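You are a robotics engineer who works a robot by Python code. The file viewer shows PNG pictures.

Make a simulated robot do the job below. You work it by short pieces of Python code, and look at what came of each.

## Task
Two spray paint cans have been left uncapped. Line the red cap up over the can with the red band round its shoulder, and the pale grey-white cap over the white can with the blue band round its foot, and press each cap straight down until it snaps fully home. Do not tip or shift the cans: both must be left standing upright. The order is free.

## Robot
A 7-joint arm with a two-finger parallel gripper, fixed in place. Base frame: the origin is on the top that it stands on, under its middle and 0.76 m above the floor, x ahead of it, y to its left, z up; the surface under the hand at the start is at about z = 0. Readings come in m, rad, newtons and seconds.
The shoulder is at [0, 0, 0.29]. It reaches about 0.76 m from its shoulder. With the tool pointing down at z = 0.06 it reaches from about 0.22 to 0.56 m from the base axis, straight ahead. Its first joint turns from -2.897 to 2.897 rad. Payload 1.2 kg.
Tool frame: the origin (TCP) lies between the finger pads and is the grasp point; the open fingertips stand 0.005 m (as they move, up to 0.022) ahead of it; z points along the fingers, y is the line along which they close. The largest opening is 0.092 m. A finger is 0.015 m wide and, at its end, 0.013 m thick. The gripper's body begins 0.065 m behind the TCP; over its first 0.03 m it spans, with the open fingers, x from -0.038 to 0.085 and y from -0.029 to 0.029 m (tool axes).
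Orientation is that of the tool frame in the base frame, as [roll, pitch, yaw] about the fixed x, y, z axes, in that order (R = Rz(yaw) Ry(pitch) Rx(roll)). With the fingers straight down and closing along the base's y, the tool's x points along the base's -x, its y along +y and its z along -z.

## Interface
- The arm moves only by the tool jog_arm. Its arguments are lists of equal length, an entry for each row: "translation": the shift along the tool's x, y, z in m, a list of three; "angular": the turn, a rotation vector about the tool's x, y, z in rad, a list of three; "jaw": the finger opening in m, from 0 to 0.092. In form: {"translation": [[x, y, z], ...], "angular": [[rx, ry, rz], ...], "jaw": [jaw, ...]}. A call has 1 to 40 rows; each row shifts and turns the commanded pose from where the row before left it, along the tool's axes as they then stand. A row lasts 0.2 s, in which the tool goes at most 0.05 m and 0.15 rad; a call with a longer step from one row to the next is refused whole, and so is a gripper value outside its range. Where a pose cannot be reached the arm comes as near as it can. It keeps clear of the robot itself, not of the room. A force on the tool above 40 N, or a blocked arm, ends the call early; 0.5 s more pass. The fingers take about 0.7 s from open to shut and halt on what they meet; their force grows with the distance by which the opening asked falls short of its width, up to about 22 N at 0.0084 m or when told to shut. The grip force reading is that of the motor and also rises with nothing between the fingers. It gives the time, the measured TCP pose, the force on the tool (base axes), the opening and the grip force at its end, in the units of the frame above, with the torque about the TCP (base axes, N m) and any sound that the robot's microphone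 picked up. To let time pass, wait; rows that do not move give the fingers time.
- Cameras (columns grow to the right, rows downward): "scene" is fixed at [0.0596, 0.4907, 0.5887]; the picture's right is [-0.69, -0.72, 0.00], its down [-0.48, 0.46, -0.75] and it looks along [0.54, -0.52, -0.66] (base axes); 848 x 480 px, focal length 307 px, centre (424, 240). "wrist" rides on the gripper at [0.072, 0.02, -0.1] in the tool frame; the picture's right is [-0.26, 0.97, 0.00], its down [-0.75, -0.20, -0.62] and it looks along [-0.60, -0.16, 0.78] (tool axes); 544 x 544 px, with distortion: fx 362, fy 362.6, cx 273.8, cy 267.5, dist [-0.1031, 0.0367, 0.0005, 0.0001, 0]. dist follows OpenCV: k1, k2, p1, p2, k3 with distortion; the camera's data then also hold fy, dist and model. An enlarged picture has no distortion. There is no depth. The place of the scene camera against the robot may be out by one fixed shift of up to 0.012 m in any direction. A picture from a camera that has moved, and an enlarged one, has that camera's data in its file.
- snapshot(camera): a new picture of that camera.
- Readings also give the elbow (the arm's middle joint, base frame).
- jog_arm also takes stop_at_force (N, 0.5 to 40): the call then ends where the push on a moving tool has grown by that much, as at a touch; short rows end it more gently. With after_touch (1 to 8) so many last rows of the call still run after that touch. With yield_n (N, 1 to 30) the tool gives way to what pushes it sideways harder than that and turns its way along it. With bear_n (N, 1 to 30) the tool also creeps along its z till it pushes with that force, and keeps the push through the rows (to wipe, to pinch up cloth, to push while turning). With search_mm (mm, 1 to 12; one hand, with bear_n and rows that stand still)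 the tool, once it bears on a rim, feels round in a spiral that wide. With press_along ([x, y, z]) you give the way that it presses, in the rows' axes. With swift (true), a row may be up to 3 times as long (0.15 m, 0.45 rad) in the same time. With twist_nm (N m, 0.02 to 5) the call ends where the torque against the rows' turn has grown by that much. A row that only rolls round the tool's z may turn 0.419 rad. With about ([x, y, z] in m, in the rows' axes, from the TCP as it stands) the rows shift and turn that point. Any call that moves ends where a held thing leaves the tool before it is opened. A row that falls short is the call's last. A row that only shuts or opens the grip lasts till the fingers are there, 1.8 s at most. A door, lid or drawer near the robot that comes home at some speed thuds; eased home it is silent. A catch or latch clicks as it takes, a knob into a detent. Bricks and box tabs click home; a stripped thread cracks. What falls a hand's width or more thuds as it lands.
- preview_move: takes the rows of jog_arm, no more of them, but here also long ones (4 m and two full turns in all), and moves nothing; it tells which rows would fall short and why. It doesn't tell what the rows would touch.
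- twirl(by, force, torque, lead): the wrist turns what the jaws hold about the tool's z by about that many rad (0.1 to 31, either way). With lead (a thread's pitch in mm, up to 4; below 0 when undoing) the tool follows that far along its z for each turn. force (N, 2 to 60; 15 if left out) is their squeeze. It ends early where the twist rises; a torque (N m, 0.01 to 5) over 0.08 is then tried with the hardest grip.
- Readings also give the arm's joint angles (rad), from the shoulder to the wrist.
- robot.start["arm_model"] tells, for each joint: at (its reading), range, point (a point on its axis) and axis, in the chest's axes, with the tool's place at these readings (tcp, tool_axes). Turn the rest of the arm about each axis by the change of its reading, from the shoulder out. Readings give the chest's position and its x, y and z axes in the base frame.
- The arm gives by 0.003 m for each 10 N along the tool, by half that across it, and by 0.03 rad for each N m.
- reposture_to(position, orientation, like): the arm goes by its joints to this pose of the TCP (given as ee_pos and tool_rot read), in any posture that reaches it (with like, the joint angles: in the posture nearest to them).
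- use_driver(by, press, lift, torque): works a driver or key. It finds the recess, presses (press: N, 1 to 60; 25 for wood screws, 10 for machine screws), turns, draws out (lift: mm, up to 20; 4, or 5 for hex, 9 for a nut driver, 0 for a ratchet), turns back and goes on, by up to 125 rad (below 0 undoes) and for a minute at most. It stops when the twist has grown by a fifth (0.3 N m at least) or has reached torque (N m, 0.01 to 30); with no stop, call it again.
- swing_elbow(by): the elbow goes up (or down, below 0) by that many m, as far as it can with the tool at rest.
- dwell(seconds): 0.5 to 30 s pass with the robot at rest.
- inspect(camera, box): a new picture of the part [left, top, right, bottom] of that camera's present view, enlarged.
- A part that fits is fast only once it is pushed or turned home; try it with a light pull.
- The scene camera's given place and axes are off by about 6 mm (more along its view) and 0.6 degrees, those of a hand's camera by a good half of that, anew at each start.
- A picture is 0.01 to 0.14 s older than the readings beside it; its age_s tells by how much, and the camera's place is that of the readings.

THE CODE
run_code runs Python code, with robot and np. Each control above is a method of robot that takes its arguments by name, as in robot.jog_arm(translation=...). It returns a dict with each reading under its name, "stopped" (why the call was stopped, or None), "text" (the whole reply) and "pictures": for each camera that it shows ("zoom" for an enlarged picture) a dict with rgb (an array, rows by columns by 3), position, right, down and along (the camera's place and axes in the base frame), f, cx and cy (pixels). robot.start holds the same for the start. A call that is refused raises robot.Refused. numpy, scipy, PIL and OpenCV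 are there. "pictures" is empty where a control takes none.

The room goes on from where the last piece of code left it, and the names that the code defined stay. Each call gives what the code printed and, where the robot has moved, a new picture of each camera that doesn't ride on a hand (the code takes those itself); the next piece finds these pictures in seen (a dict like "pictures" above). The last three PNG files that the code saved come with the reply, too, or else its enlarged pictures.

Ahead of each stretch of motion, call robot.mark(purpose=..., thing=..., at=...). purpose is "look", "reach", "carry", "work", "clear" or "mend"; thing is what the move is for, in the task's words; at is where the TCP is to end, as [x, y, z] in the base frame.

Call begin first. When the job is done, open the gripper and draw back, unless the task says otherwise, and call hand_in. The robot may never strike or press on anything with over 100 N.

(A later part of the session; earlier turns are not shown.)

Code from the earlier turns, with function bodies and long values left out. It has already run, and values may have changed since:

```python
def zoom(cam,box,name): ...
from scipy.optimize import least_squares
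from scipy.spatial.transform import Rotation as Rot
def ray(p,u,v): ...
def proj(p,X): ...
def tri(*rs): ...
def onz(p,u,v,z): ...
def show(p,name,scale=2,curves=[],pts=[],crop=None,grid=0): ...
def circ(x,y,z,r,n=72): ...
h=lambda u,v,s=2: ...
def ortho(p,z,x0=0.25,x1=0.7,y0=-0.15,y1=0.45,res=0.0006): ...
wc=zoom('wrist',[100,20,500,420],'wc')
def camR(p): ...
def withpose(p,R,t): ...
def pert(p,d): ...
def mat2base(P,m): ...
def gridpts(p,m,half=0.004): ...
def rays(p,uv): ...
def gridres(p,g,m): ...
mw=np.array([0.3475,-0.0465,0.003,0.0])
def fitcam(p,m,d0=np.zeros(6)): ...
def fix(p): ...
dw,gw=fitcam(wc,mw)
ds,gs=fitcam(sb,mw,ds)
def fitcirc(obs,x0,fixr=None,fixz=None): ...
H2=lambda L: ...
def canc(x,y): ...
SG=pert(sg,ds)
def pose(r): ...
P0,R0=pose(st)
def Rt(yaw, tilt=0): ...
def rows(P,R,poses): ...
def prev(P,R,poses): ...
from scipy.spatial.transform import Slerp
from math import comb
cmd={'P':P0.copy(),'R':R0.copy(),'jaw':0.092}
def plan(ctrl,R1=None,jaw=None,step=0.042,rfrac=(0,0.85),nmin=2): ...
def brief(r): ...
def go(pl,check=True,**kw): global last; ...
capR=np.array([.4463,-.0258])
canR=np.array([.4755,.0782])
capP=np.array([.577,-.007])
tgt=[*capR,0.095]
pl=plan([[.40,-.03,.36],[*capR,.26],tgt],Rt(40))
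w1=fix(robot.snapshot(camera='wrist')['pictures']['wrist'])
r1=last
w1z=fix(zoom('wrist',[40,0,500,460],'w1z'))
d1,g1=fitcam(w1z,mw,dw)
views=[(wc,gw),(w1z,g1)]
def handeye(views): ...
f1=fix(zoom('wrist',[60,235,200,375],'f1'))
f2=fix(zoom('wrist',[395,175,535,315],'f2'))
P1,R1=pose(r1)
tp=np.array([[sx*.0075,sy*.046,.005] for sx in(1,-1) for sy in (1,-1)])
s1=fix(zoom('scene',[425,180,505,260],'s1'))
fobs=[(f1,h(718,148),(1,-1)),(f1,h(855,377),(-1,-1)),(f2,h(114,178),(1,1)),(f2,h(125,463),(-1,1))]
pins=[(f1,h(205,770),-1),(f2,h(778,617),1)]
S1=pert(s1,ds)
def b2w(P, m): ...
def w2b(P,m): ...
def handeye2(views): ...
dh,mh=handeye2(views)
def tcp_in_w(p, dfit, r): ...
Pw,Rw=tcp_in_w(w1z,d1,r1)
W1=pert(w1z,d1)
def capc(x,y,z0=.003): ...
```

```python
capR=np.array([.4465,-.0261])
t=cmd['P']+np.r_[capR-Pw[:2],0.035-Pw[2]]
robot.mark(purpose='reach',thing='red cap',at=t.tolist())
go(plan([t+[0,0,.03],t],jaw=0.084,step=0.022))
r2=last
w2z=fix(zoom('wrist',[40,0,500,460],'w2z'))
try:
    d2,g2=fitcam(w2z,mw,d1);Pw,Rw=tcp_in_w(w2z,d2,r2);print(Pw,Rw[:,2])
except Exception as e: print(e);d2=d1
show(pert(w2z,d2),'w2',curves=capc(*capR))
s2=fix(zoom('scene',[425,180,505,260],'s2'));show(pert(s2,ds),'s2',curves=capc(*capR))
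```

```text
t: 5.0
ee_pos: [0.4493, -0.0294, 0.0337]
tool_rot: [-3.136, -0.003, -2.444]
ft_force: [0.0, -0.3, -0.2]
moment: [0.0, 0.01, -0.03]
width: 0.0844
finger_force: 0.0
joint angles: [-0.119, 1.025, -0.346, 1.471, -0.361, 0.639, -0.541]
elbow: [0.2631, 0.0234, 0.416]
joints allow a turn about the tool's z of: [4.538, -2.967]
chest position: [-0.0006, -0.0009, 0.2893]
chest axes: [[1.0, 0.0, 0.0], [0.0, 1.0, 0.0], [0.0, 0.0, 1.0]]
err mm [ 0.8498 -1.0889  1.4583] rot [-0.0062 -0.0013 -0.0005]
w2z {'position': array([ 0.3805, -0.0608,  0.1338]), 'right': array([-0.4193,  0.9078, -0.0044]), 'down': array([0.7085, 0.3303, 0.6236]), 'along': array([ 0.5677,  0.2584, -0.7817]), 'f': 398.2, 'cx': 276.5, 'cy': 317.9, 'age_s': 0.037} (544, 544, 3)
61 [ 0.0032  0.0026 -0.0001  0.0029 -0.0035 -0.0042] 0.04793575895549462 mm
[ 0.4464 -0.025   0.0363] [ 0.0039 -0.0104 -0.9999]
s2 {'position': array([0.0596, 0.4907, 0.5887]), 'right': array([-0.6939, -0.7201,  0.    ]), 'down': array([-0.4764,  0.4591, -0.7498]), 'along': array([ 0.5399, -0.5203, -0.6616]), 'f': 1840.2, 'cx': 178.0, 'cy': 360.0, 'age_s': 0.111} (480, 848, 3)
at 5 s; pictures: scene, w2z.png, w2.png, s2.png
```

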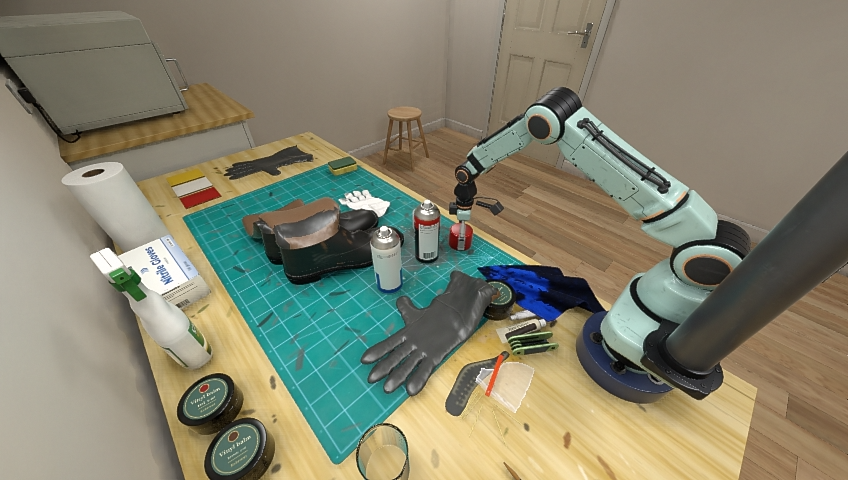

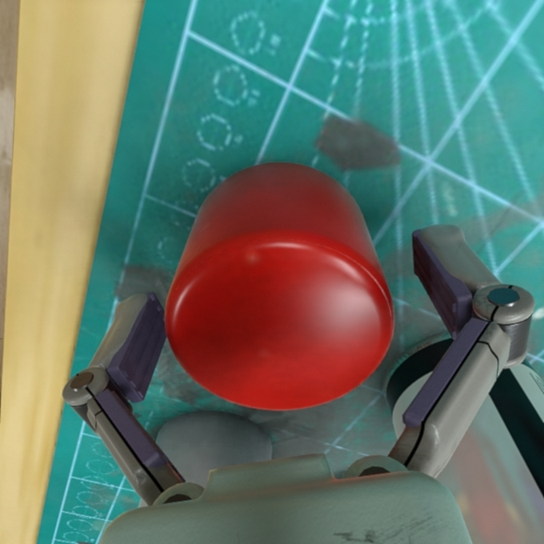

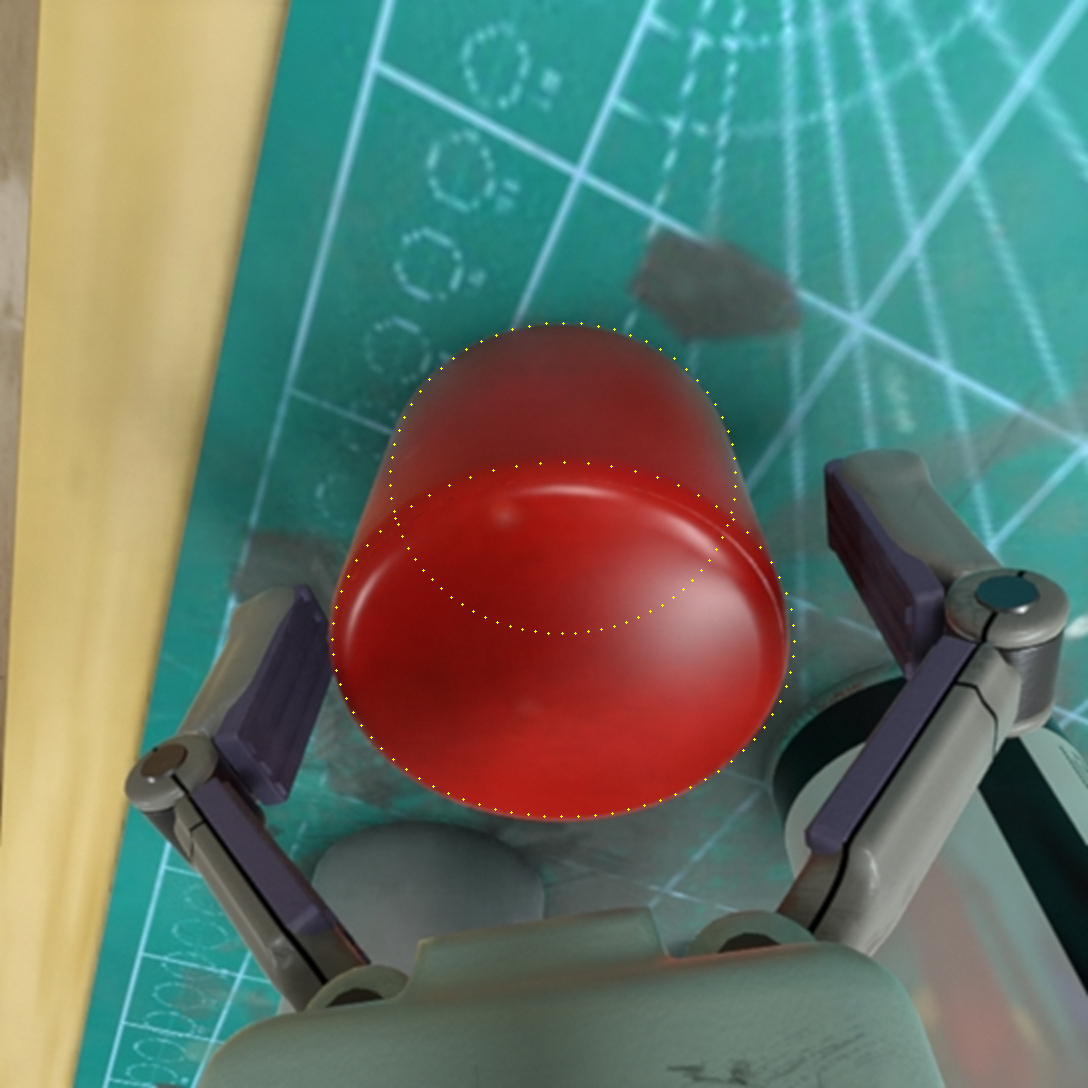

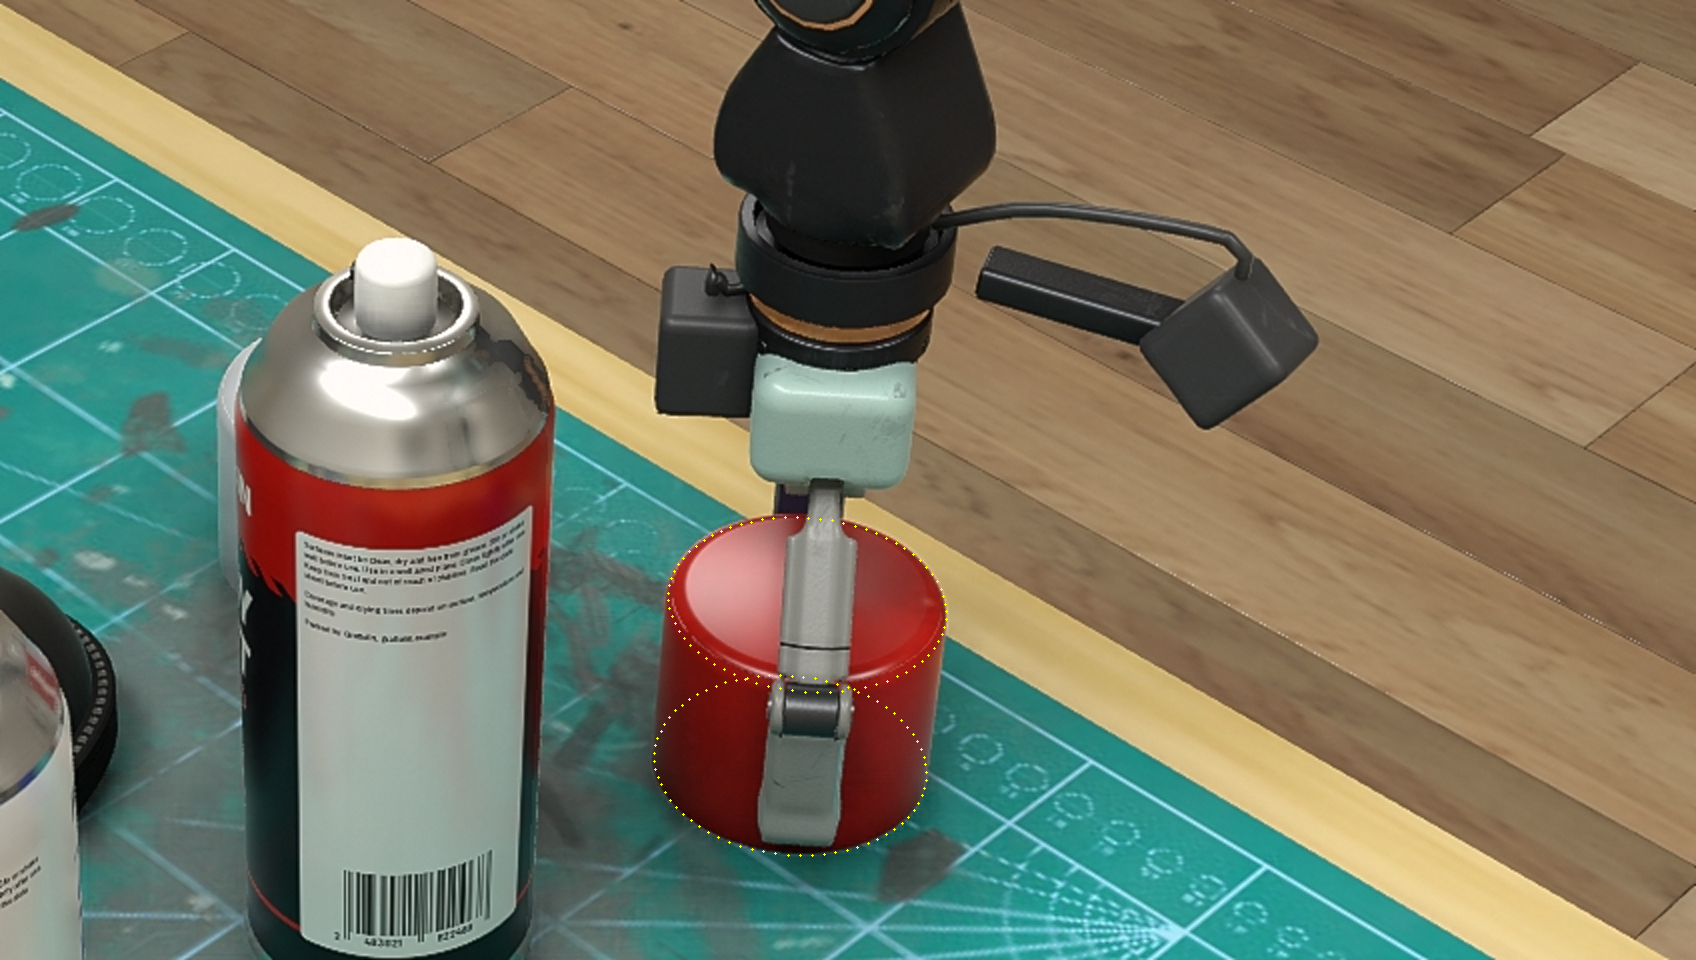

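```python
a=pert(f1,dh);Rtc=R1.T@camR(a);ttc=R1.T@(a['position']-P1);print(ttc)
def toolcam(p): return withpose(p,Rtc,ttc)
def tcpw(pf):
    R=camR(pf)@Rtc.T;return pf['position']-R@ttc,R
Pw,Rw=tcpw(pert(w2z,d2));print(Pw,Rw[:,2])
def grip(j):
    global last
    last=robot.jog_arm(translation=[[0,0,0]],angular=[[0,0,0]],jaw=[j]);cmd['jaw']=j;print(last['text']);return last
r3=grip(0.045)
w3z=fix(zoom('wrist',[40,0,500,460],'w3z'))
d3,g3=fitcam(w3z,mw,d2);Pw,Rw=tcpw(pert(w3z,d3));print(Pw,Rw[:,2])
show(pert(w3z,d3),'w2',curves=capc(*capR))
s3=fix(zoom('scene',[425,180,505,260],'s2'));show(pert(s3,ds),'s2',curves=capc(*capR))
```

```text
[ 0.0704  0.0175 -0.1008]
[ 0.4464 -0.026   0.0346] [ 0.0015 -0.0077 -1.    ]
t: 5.7
ee_pos: [0.4493, -0.0294, 0.0337]
tool_rot: [-3.136, -0.003, -2.444]
ft_force: [-0.7, -0.5, -0.2]
mean force: [-0.12, 0.01, 0.44]
moment: [0.04, 0.04, 0.01]
width: 0.0652
finger_force: 21.8
joint angles: [-0.119, 1.025, -0.346, 1.471, -0.361, 0.639, -0.541]
elbow: [0.2631, 0.0234, 0.416]
joints allow a turn about the tool's z of: [4.538, -2.967]
chest position: [-0.0006, -0.0009, 0.2893]
chest axes: [[1.0, 0.0, 0.0], [0.0, 1.0, 0.0], [0.0, 0.0, 1.0]]
w3z {'position': array([ 0.3805, -0.0608,  0.1339]), 'right': array([-0.4192,  0.9078, -0.0041]), 'down': array([0.7087, 0.3301, 0.6235]), 'along': array([ 0.5675,  0.2586, -0.7818]), 'f': 398.2, 'cx': 276.5, 'cy': 317.9, 'age_s': 0.022} (544, 544, 3)
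69 [ 0.0031  0.0025 -0.      0.0024 -0.0029 -0.0039] 0.040577080885284555 mm
[ 0.4463 -0.0261  0.0346] [ 0.0014 -0.0067 -1.    ]
s2 {'position': array([0.0596, 0.4907, 0.5887]), 'right': array([-0.6939, -0.7201,  0.    ]), 'down': array([-0.4764,  0.4591, -0.7498]), 'along': array([ 0.5399, -0.5203, -0.6616]), 'f': 1840.2, 'cx': 178.0, 'cy': 360.0, 'age_s': 0.128} (480, 848, 3)
at 6 s; pictures: scene, w3z.png, w2.png, s2.png
```

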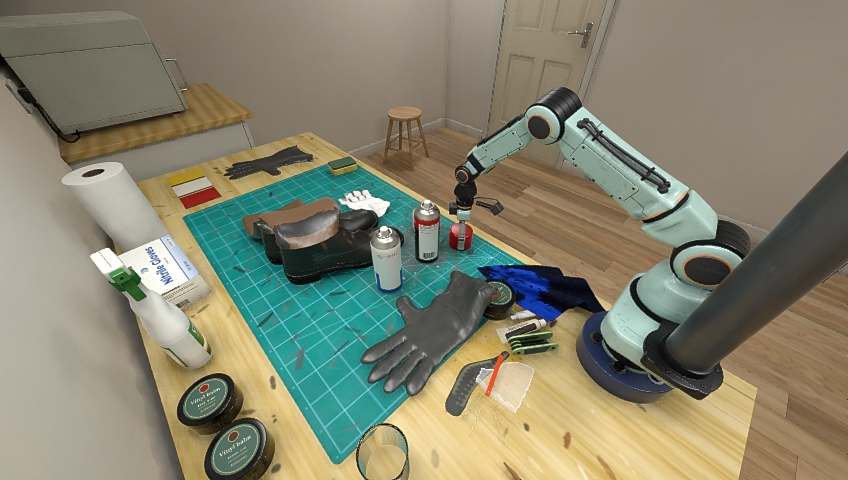

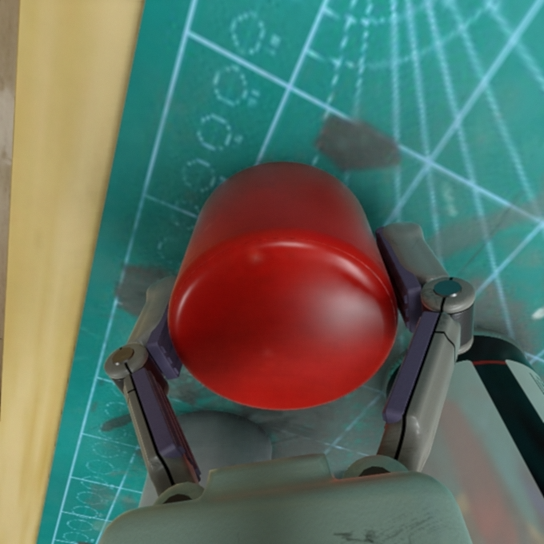

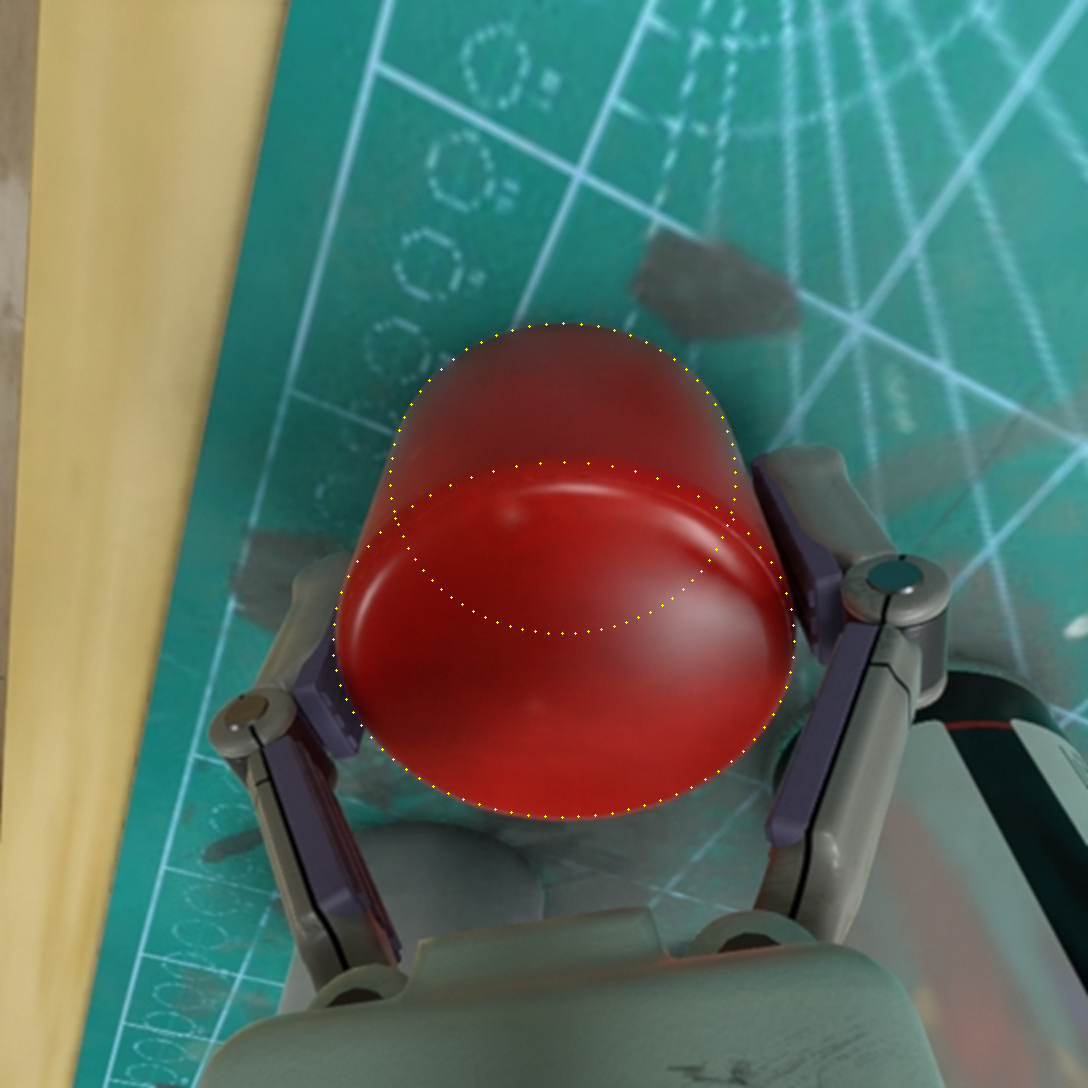

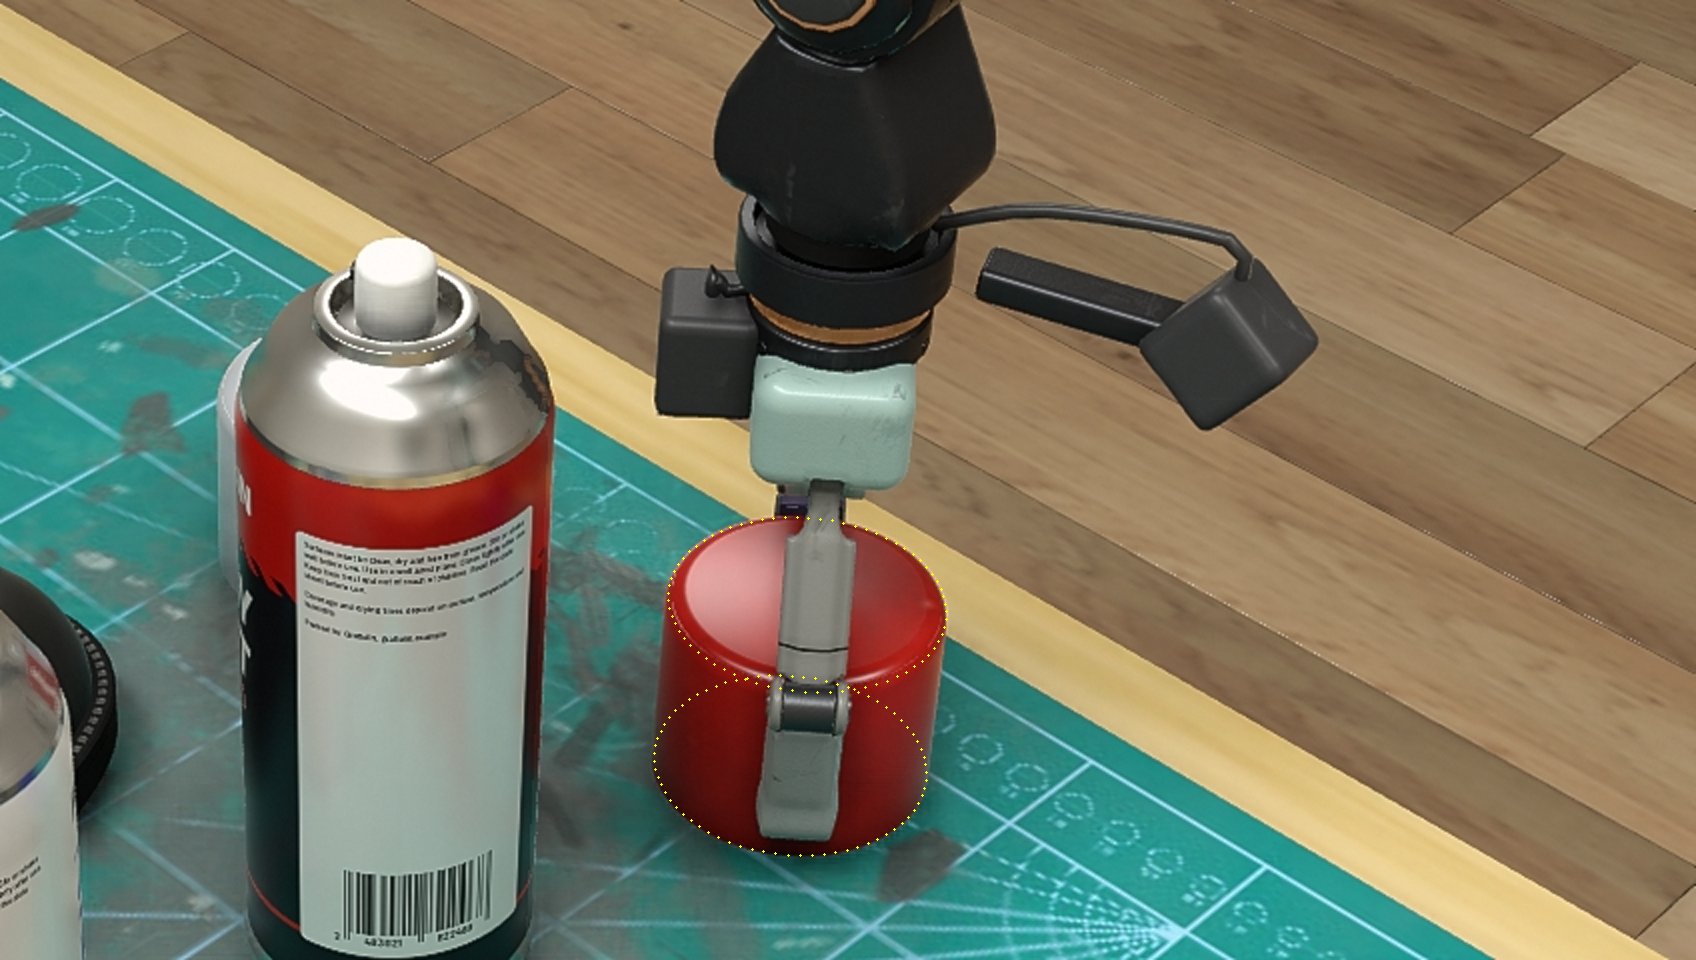

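```python
off=cmd['P']-Pw;print(off)
t=np.r_[canR,0.222]+off
c=cmd['P'][:2]
pl=plan([[*c,.20],[*c,.30],[*t[:2],.275],t],step=0.036)
for p,_ in pl['poses']:
    q=p-off;print(np.hypot(*(q[:2]-canR)).round(3),(q[2]-.0316).round(3))
robot.mark(purpose='carry',thing='red cap',at=t.tolist())
assert all(np.hypot(*((p-off)[:2]-canR))>0.08 or (p-off)[2]-.0316>0.188 for p,_ in pl['poses'])
r4=go(pl)
w4z=fix(zoom('wrist',[40,0,500,460],'w4z'))
def guess(p,offs):
    # first guess of the picture's pose in the mat frame
    q=withpose(p,cmd['R']@Rtc,cmd['P']-offs+cmd['R']@ttc);return q
W4=guess(w4z,off);d4,g4=fitcam(W4,mw);W4=pert(W4,d4);Pw,Rw=tcpw(W4);print(Pw,Rw[:,2])
def held(Pw,Rw,rim=0.0316): return [Pw+c@Rw.T for c in (circ(0,0,rim,.032),circ(0,0,rim-.049,.0315))]
show(W4,'w2',curves=held(Pw,Rw)+canc(*canR))
s4=fix(zoom('scene',[388,170,468,250],'s2'));show(pert(s4,ds),'s2',curves=held(Pw,Rw)+canc(*canR))
```

```text
[ 0.0021 -0.0022 -0.0023]
0.108 0.014
0.108 0.036
0.108 0.069
0.107 0.103
0.104 0.136
0.098 0.168
0.087 0.2
0.066 0.225
0.034 0.231
0.01 0.216
0.001 0.2
0.0 0.19
t: 8.8
ee_pos: [0.4777, 0.0753, 0.2213]
tool_rot: [-3.136, -0.003, -2.444]
ft_force: [-0.2, -0.6, 0.3]
moment: [0.0, -0.02, -0.02]
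width: 0.0652
finger_force: 21.5
joint angles: [-0.218, 0.761, -0.176, 1.157, -0.333, 1.213, -0.293]
elbow: [0.2183, 0.0469, 0.4779]
joints allow a turn about the tool's z of: [4.712, -3.491]
chest position: [-0.0006, -0.0009, 0.2893]
chest axes: [[1.0, 0.0, 0.0], [0.0, 1.0, 0.0], [0.0, 0.0, 1.0]]
err mm [ 0.0904 -0.6796  1.6262] rot [-0.0062 -0.0013 -0.0005]
w4z {'position': array([0.4096, 0.0459, 0.3225]), 'right': array([-0.418 ,  0.9084, -0.007 ]), 'down': array([0.7092, 0.3311, 0.6223]), 'along': array([ 0.5676,  0.2552, -0.7827]), 'f': 398.2, 'cx': 276.5, 'cy': 317.9, 'age_s': 0.043} (544, 544, 3)
335 [ 0.0009  0.0004 -0.0012  0.0016 -0.0051 -0.0027] 0.048412451527701794 mm
[0.4749 0.0782 0.223 ] [ 0.0009 -0.0058 -1.    ]
s2 {'position': array([0.0596, 0.4907, 0.5887]), 'right': array([-0.6939, -0.7201,  0.    ]), 'down': array([-0.4764,  0.4591, -0.7498]), 'along': array([ 0.5399, -0.5203, -0.6616]), 'f': 1840.2, 'cx': 400.0, 'cy': 420.0, 'age_s': 0.117} (480, 848, 3)
at 9 s; pictures: scene, w4z.png, w2.png, s2.png
```

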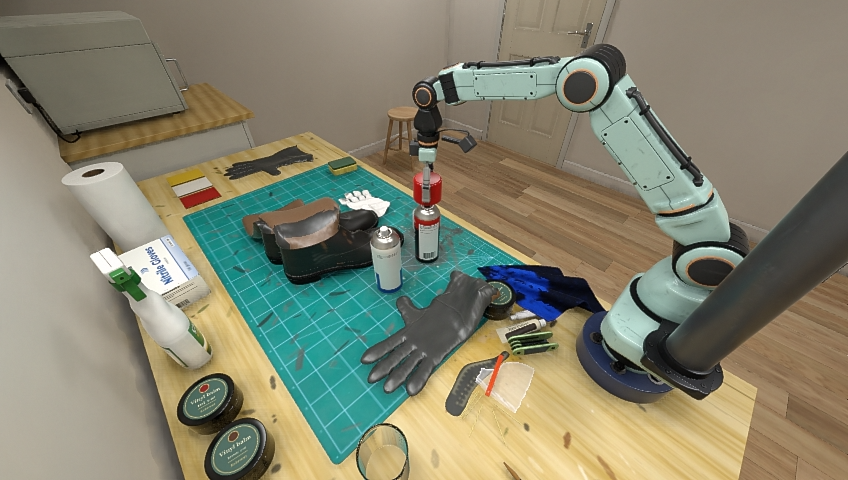

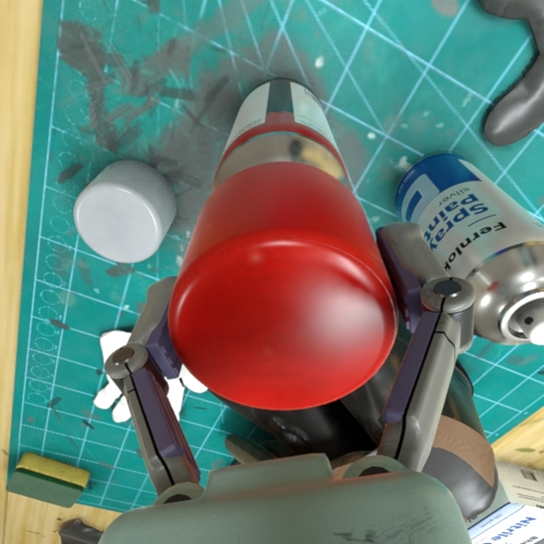

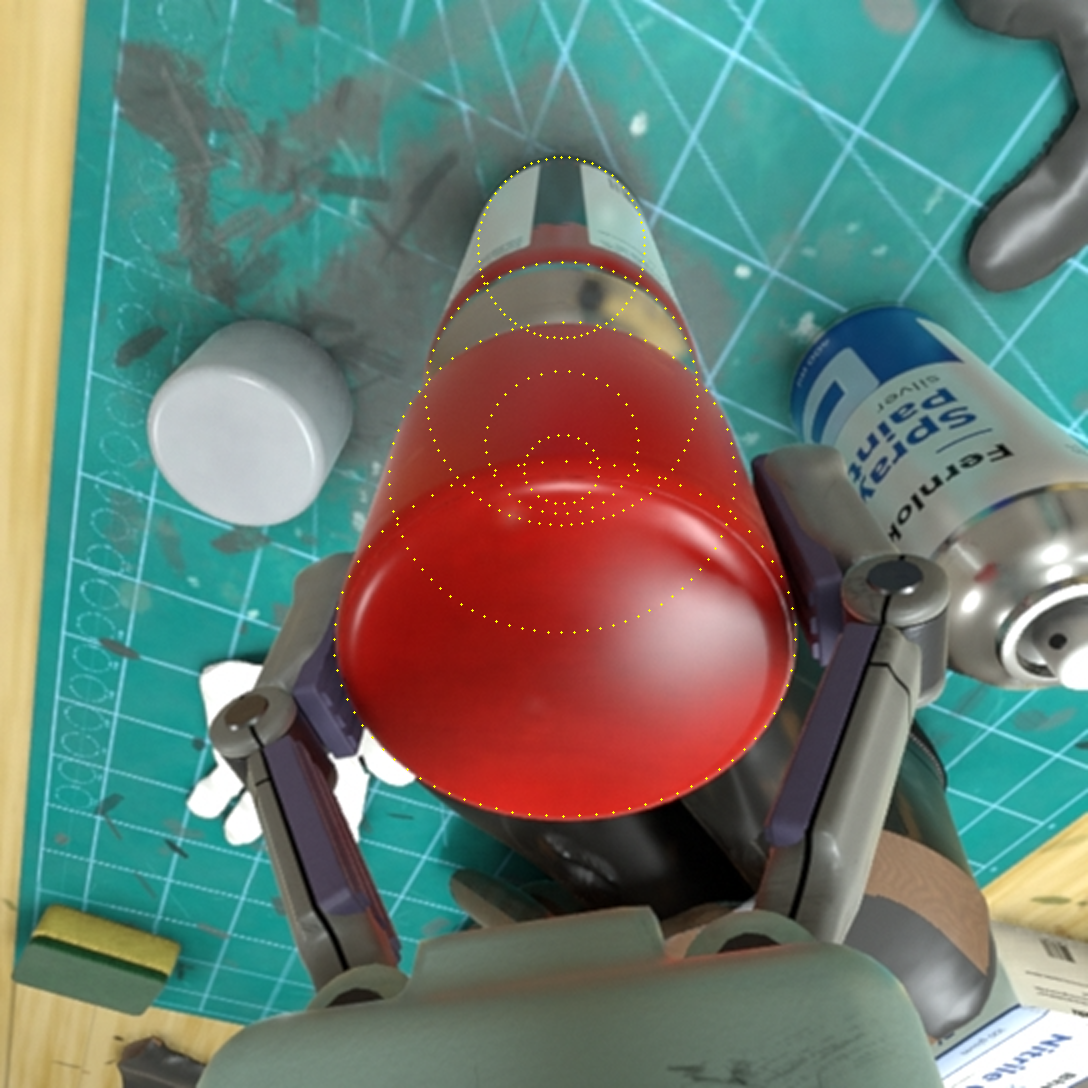

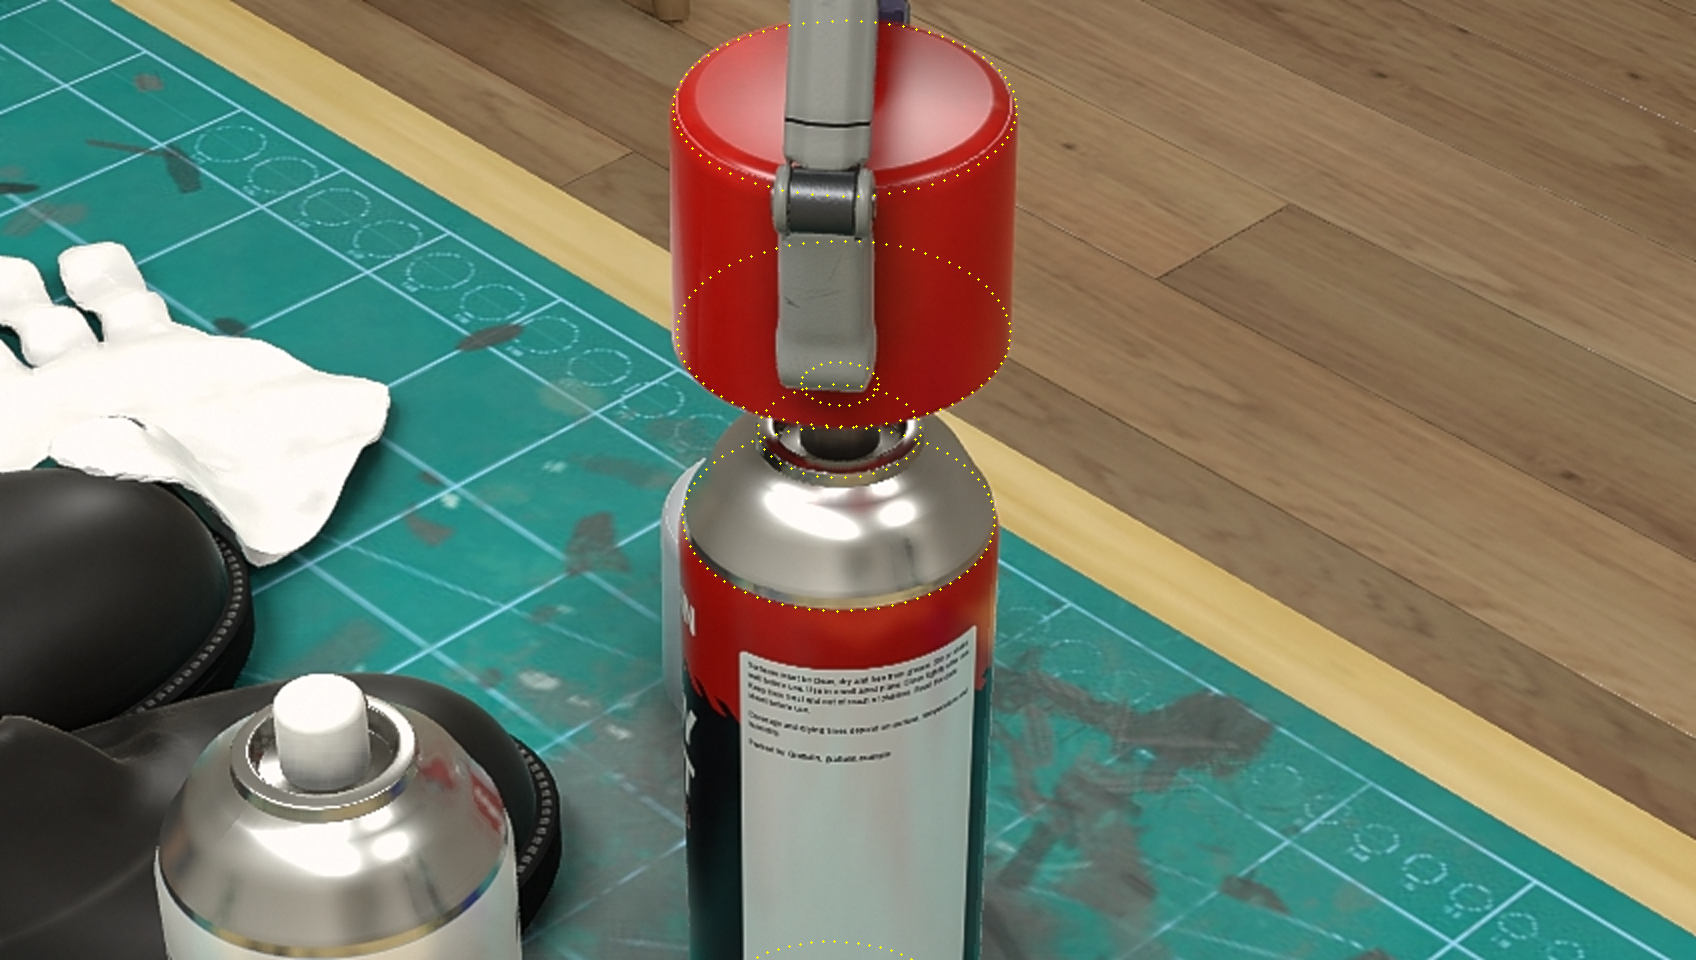

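```python
def line(dzs,dxy=(0,0),R1=None,jaw=None):
    R1=cmd['R'] if R1 is None else R1
    poses=[(cmd['P']+[dxy[0],dxy[1],z],R1) for z in np.cumsum(dzs)]
    T,A=rows(cmd['P'],cmd['R'],poses)
    return dict(T=T,A=A,J=[cmd['jaw'] if jaw is None else jaw]*len(T),poses=poses)
Rc=Rot.from_rotvec([0.006,0.001,0]).as_matrix()
pl=line([-.005]*7+[-.002]*8,dxy=(0.0003,0),R1=Rc@cmd['R'])
robot.mark(purpose='carry',thing='red cap',at=pl['poses'][-1][0].tolist())
r5=go(pl,stop_at_force=4)
def look(sbox,can,rim=0.0316,name=''):
    P,R=pose(last)
    wz=fix(robot.inspect(camera='wrist',box=[40,0,500,460])['pictures']['zoom'])
    W=withpose(wz,cmd['R']@Rtc,P-[.0026,-.003,-.0016]+cmd['R']@ttc)
    d,g=fitcam(W,mw);W=pert(W,d);Pw,Rw=tcpw(W);print('tcp mat',Pw,Rw[:,2])
    show(W,'w2',curves=held(Pw,Rw,rim)+canc(*can)[:2])
    s=fix(robot.inspect(camera='scene',box=sbox)['pictures']['zoom']);S=pert(s,ds);show(S,'s2',curves=canc(*can)[:1])
    return W,S,Pw,Rw
W5,S5,Pw,Rw=look([388,186,468,266],canR)
```

```text
t: 11.6
ee_pos: [0.4779, 0.0737, 0.1816]
tool_rot: [3.137, 0.006, -2.447]
ft_force: [-0.5, -0.1, 0.9]
moment: [-0.05, 0.0, 0.02]
width: 0.0652
finger_force: 21.9
joint angles: [-0.227, 0.81, -0.197, 1.222, -0.326, 1.096, -0.314]
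elbow: [0.2256, 0.0444, 0.4685]
joints allow a turn about the tool's z of: [4.538, -3.491]
chest position: [-0.0006, -0.0009, 0.2893]
chest axes: [[1.0, 0.0, 0.0], [0.0, 1.0, 0.0], [0.0, 0.0, 1.0]]
stopped in row 12: the force on the tool changed by as much as was asked; the commanded pose now lies on the row's line, as far along as the tool got
err mm [-0.0096 -2.2796 12.9262] rot [ 0.0014 -0.0026 -0.0035]
275 [ 0.0011  0.0003  0.0006 -0.0015 -0.0012  0.0001] 0.058140029591979836 mm
tcp mat [0.4756 0.0779 0.1831] [ 0.0007  0.0058 -1.    ]
at 12 s; pictures: scene, w2.png, s2.png
```

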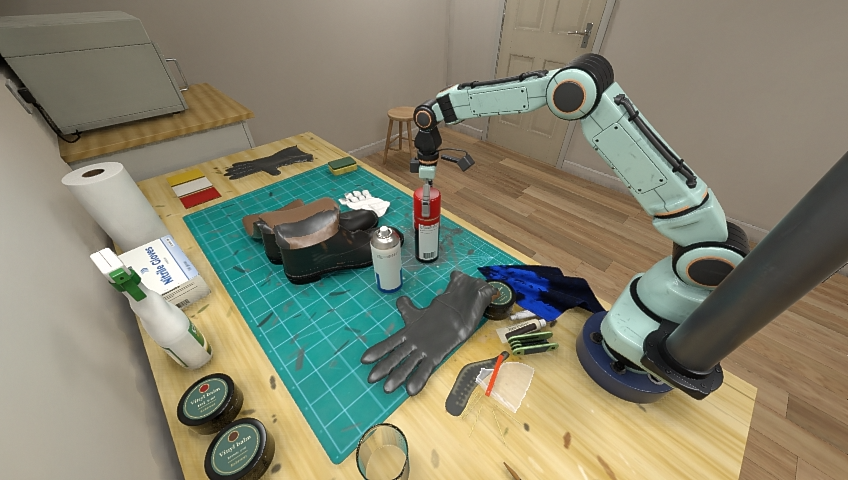

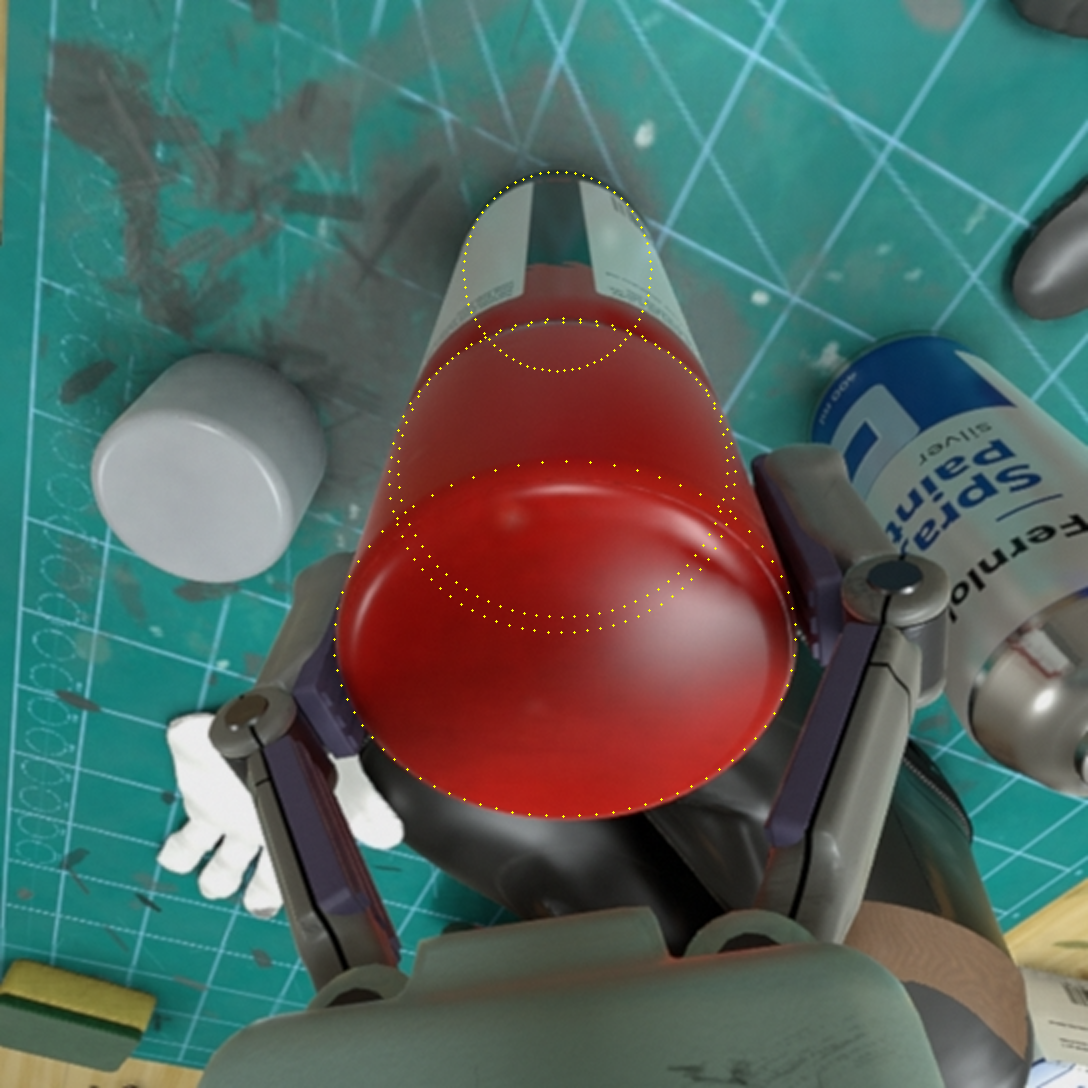

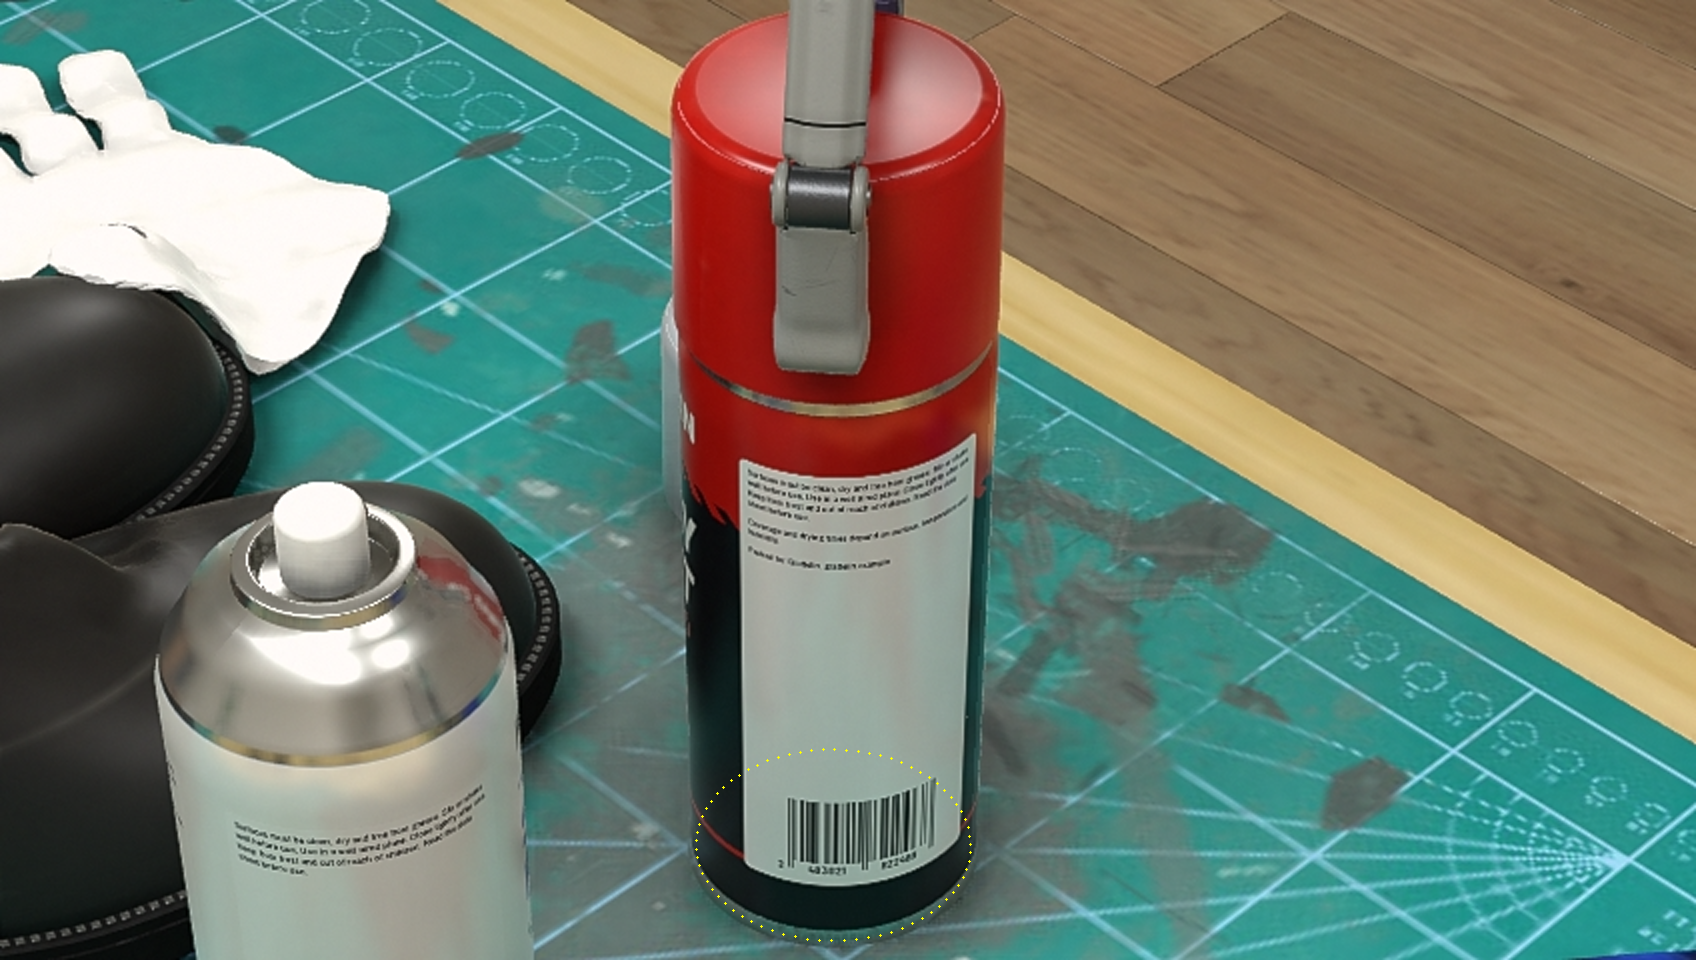

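```python
cmd['P']=np.r_[cmd['P'][:2],last['ee_pos'][2]-0.001]
pl=line([-.0015]*4+[-.001]*9)
robot.mark(purpose='work',thing='red cap',at=(cmd['P']-[0,0,.005]).tolist())
r6=go(pl,stop_at_force=30)
W6,S6,Pw,Rw=look([388,186,468,266],canR)
```

```text
t: 14.6
ee_pos: [0.4793, 0.0759, 0.1741]
tool_rot: [-3.141, 0.008, -2.449]
ft_force: [-1.9, -2.1, 14.3]
moment: [-0.03, 0.04, -0.07]
width: 0.0652
finger_force: 21.9
joint angles: [-0.232, 0.824, -0.201, 1.229, -0.319, 1.073, -0.314]
elbow: [0.2274, 0.0488, 0.4657]
joints allow a turn about the tool's z of: [4.538, -3.491]
chest position: [-0.0007, -0.0009, 0.2893]
chest axes: [[1.0, 0.0, 0.0002], [0.0, 1.0, 0.0], [-0.0002, 0.0, 1.0]]
heard: snap
err mm [ 1.3904 -0.0796  8.5   ] rot [-0.0013 -0.0075 -0.0056]
261 [ 0.0001 -0.0011  0.0001 -0.0053 -0.0058  0.0017] 0.057039744367770595 mm
tcp mat [0.4768 0.0782 0.1753] [ 0.0053  0.0051 -1.    ]
at 15 s; pictures: scene, w2.png, s2.png
```

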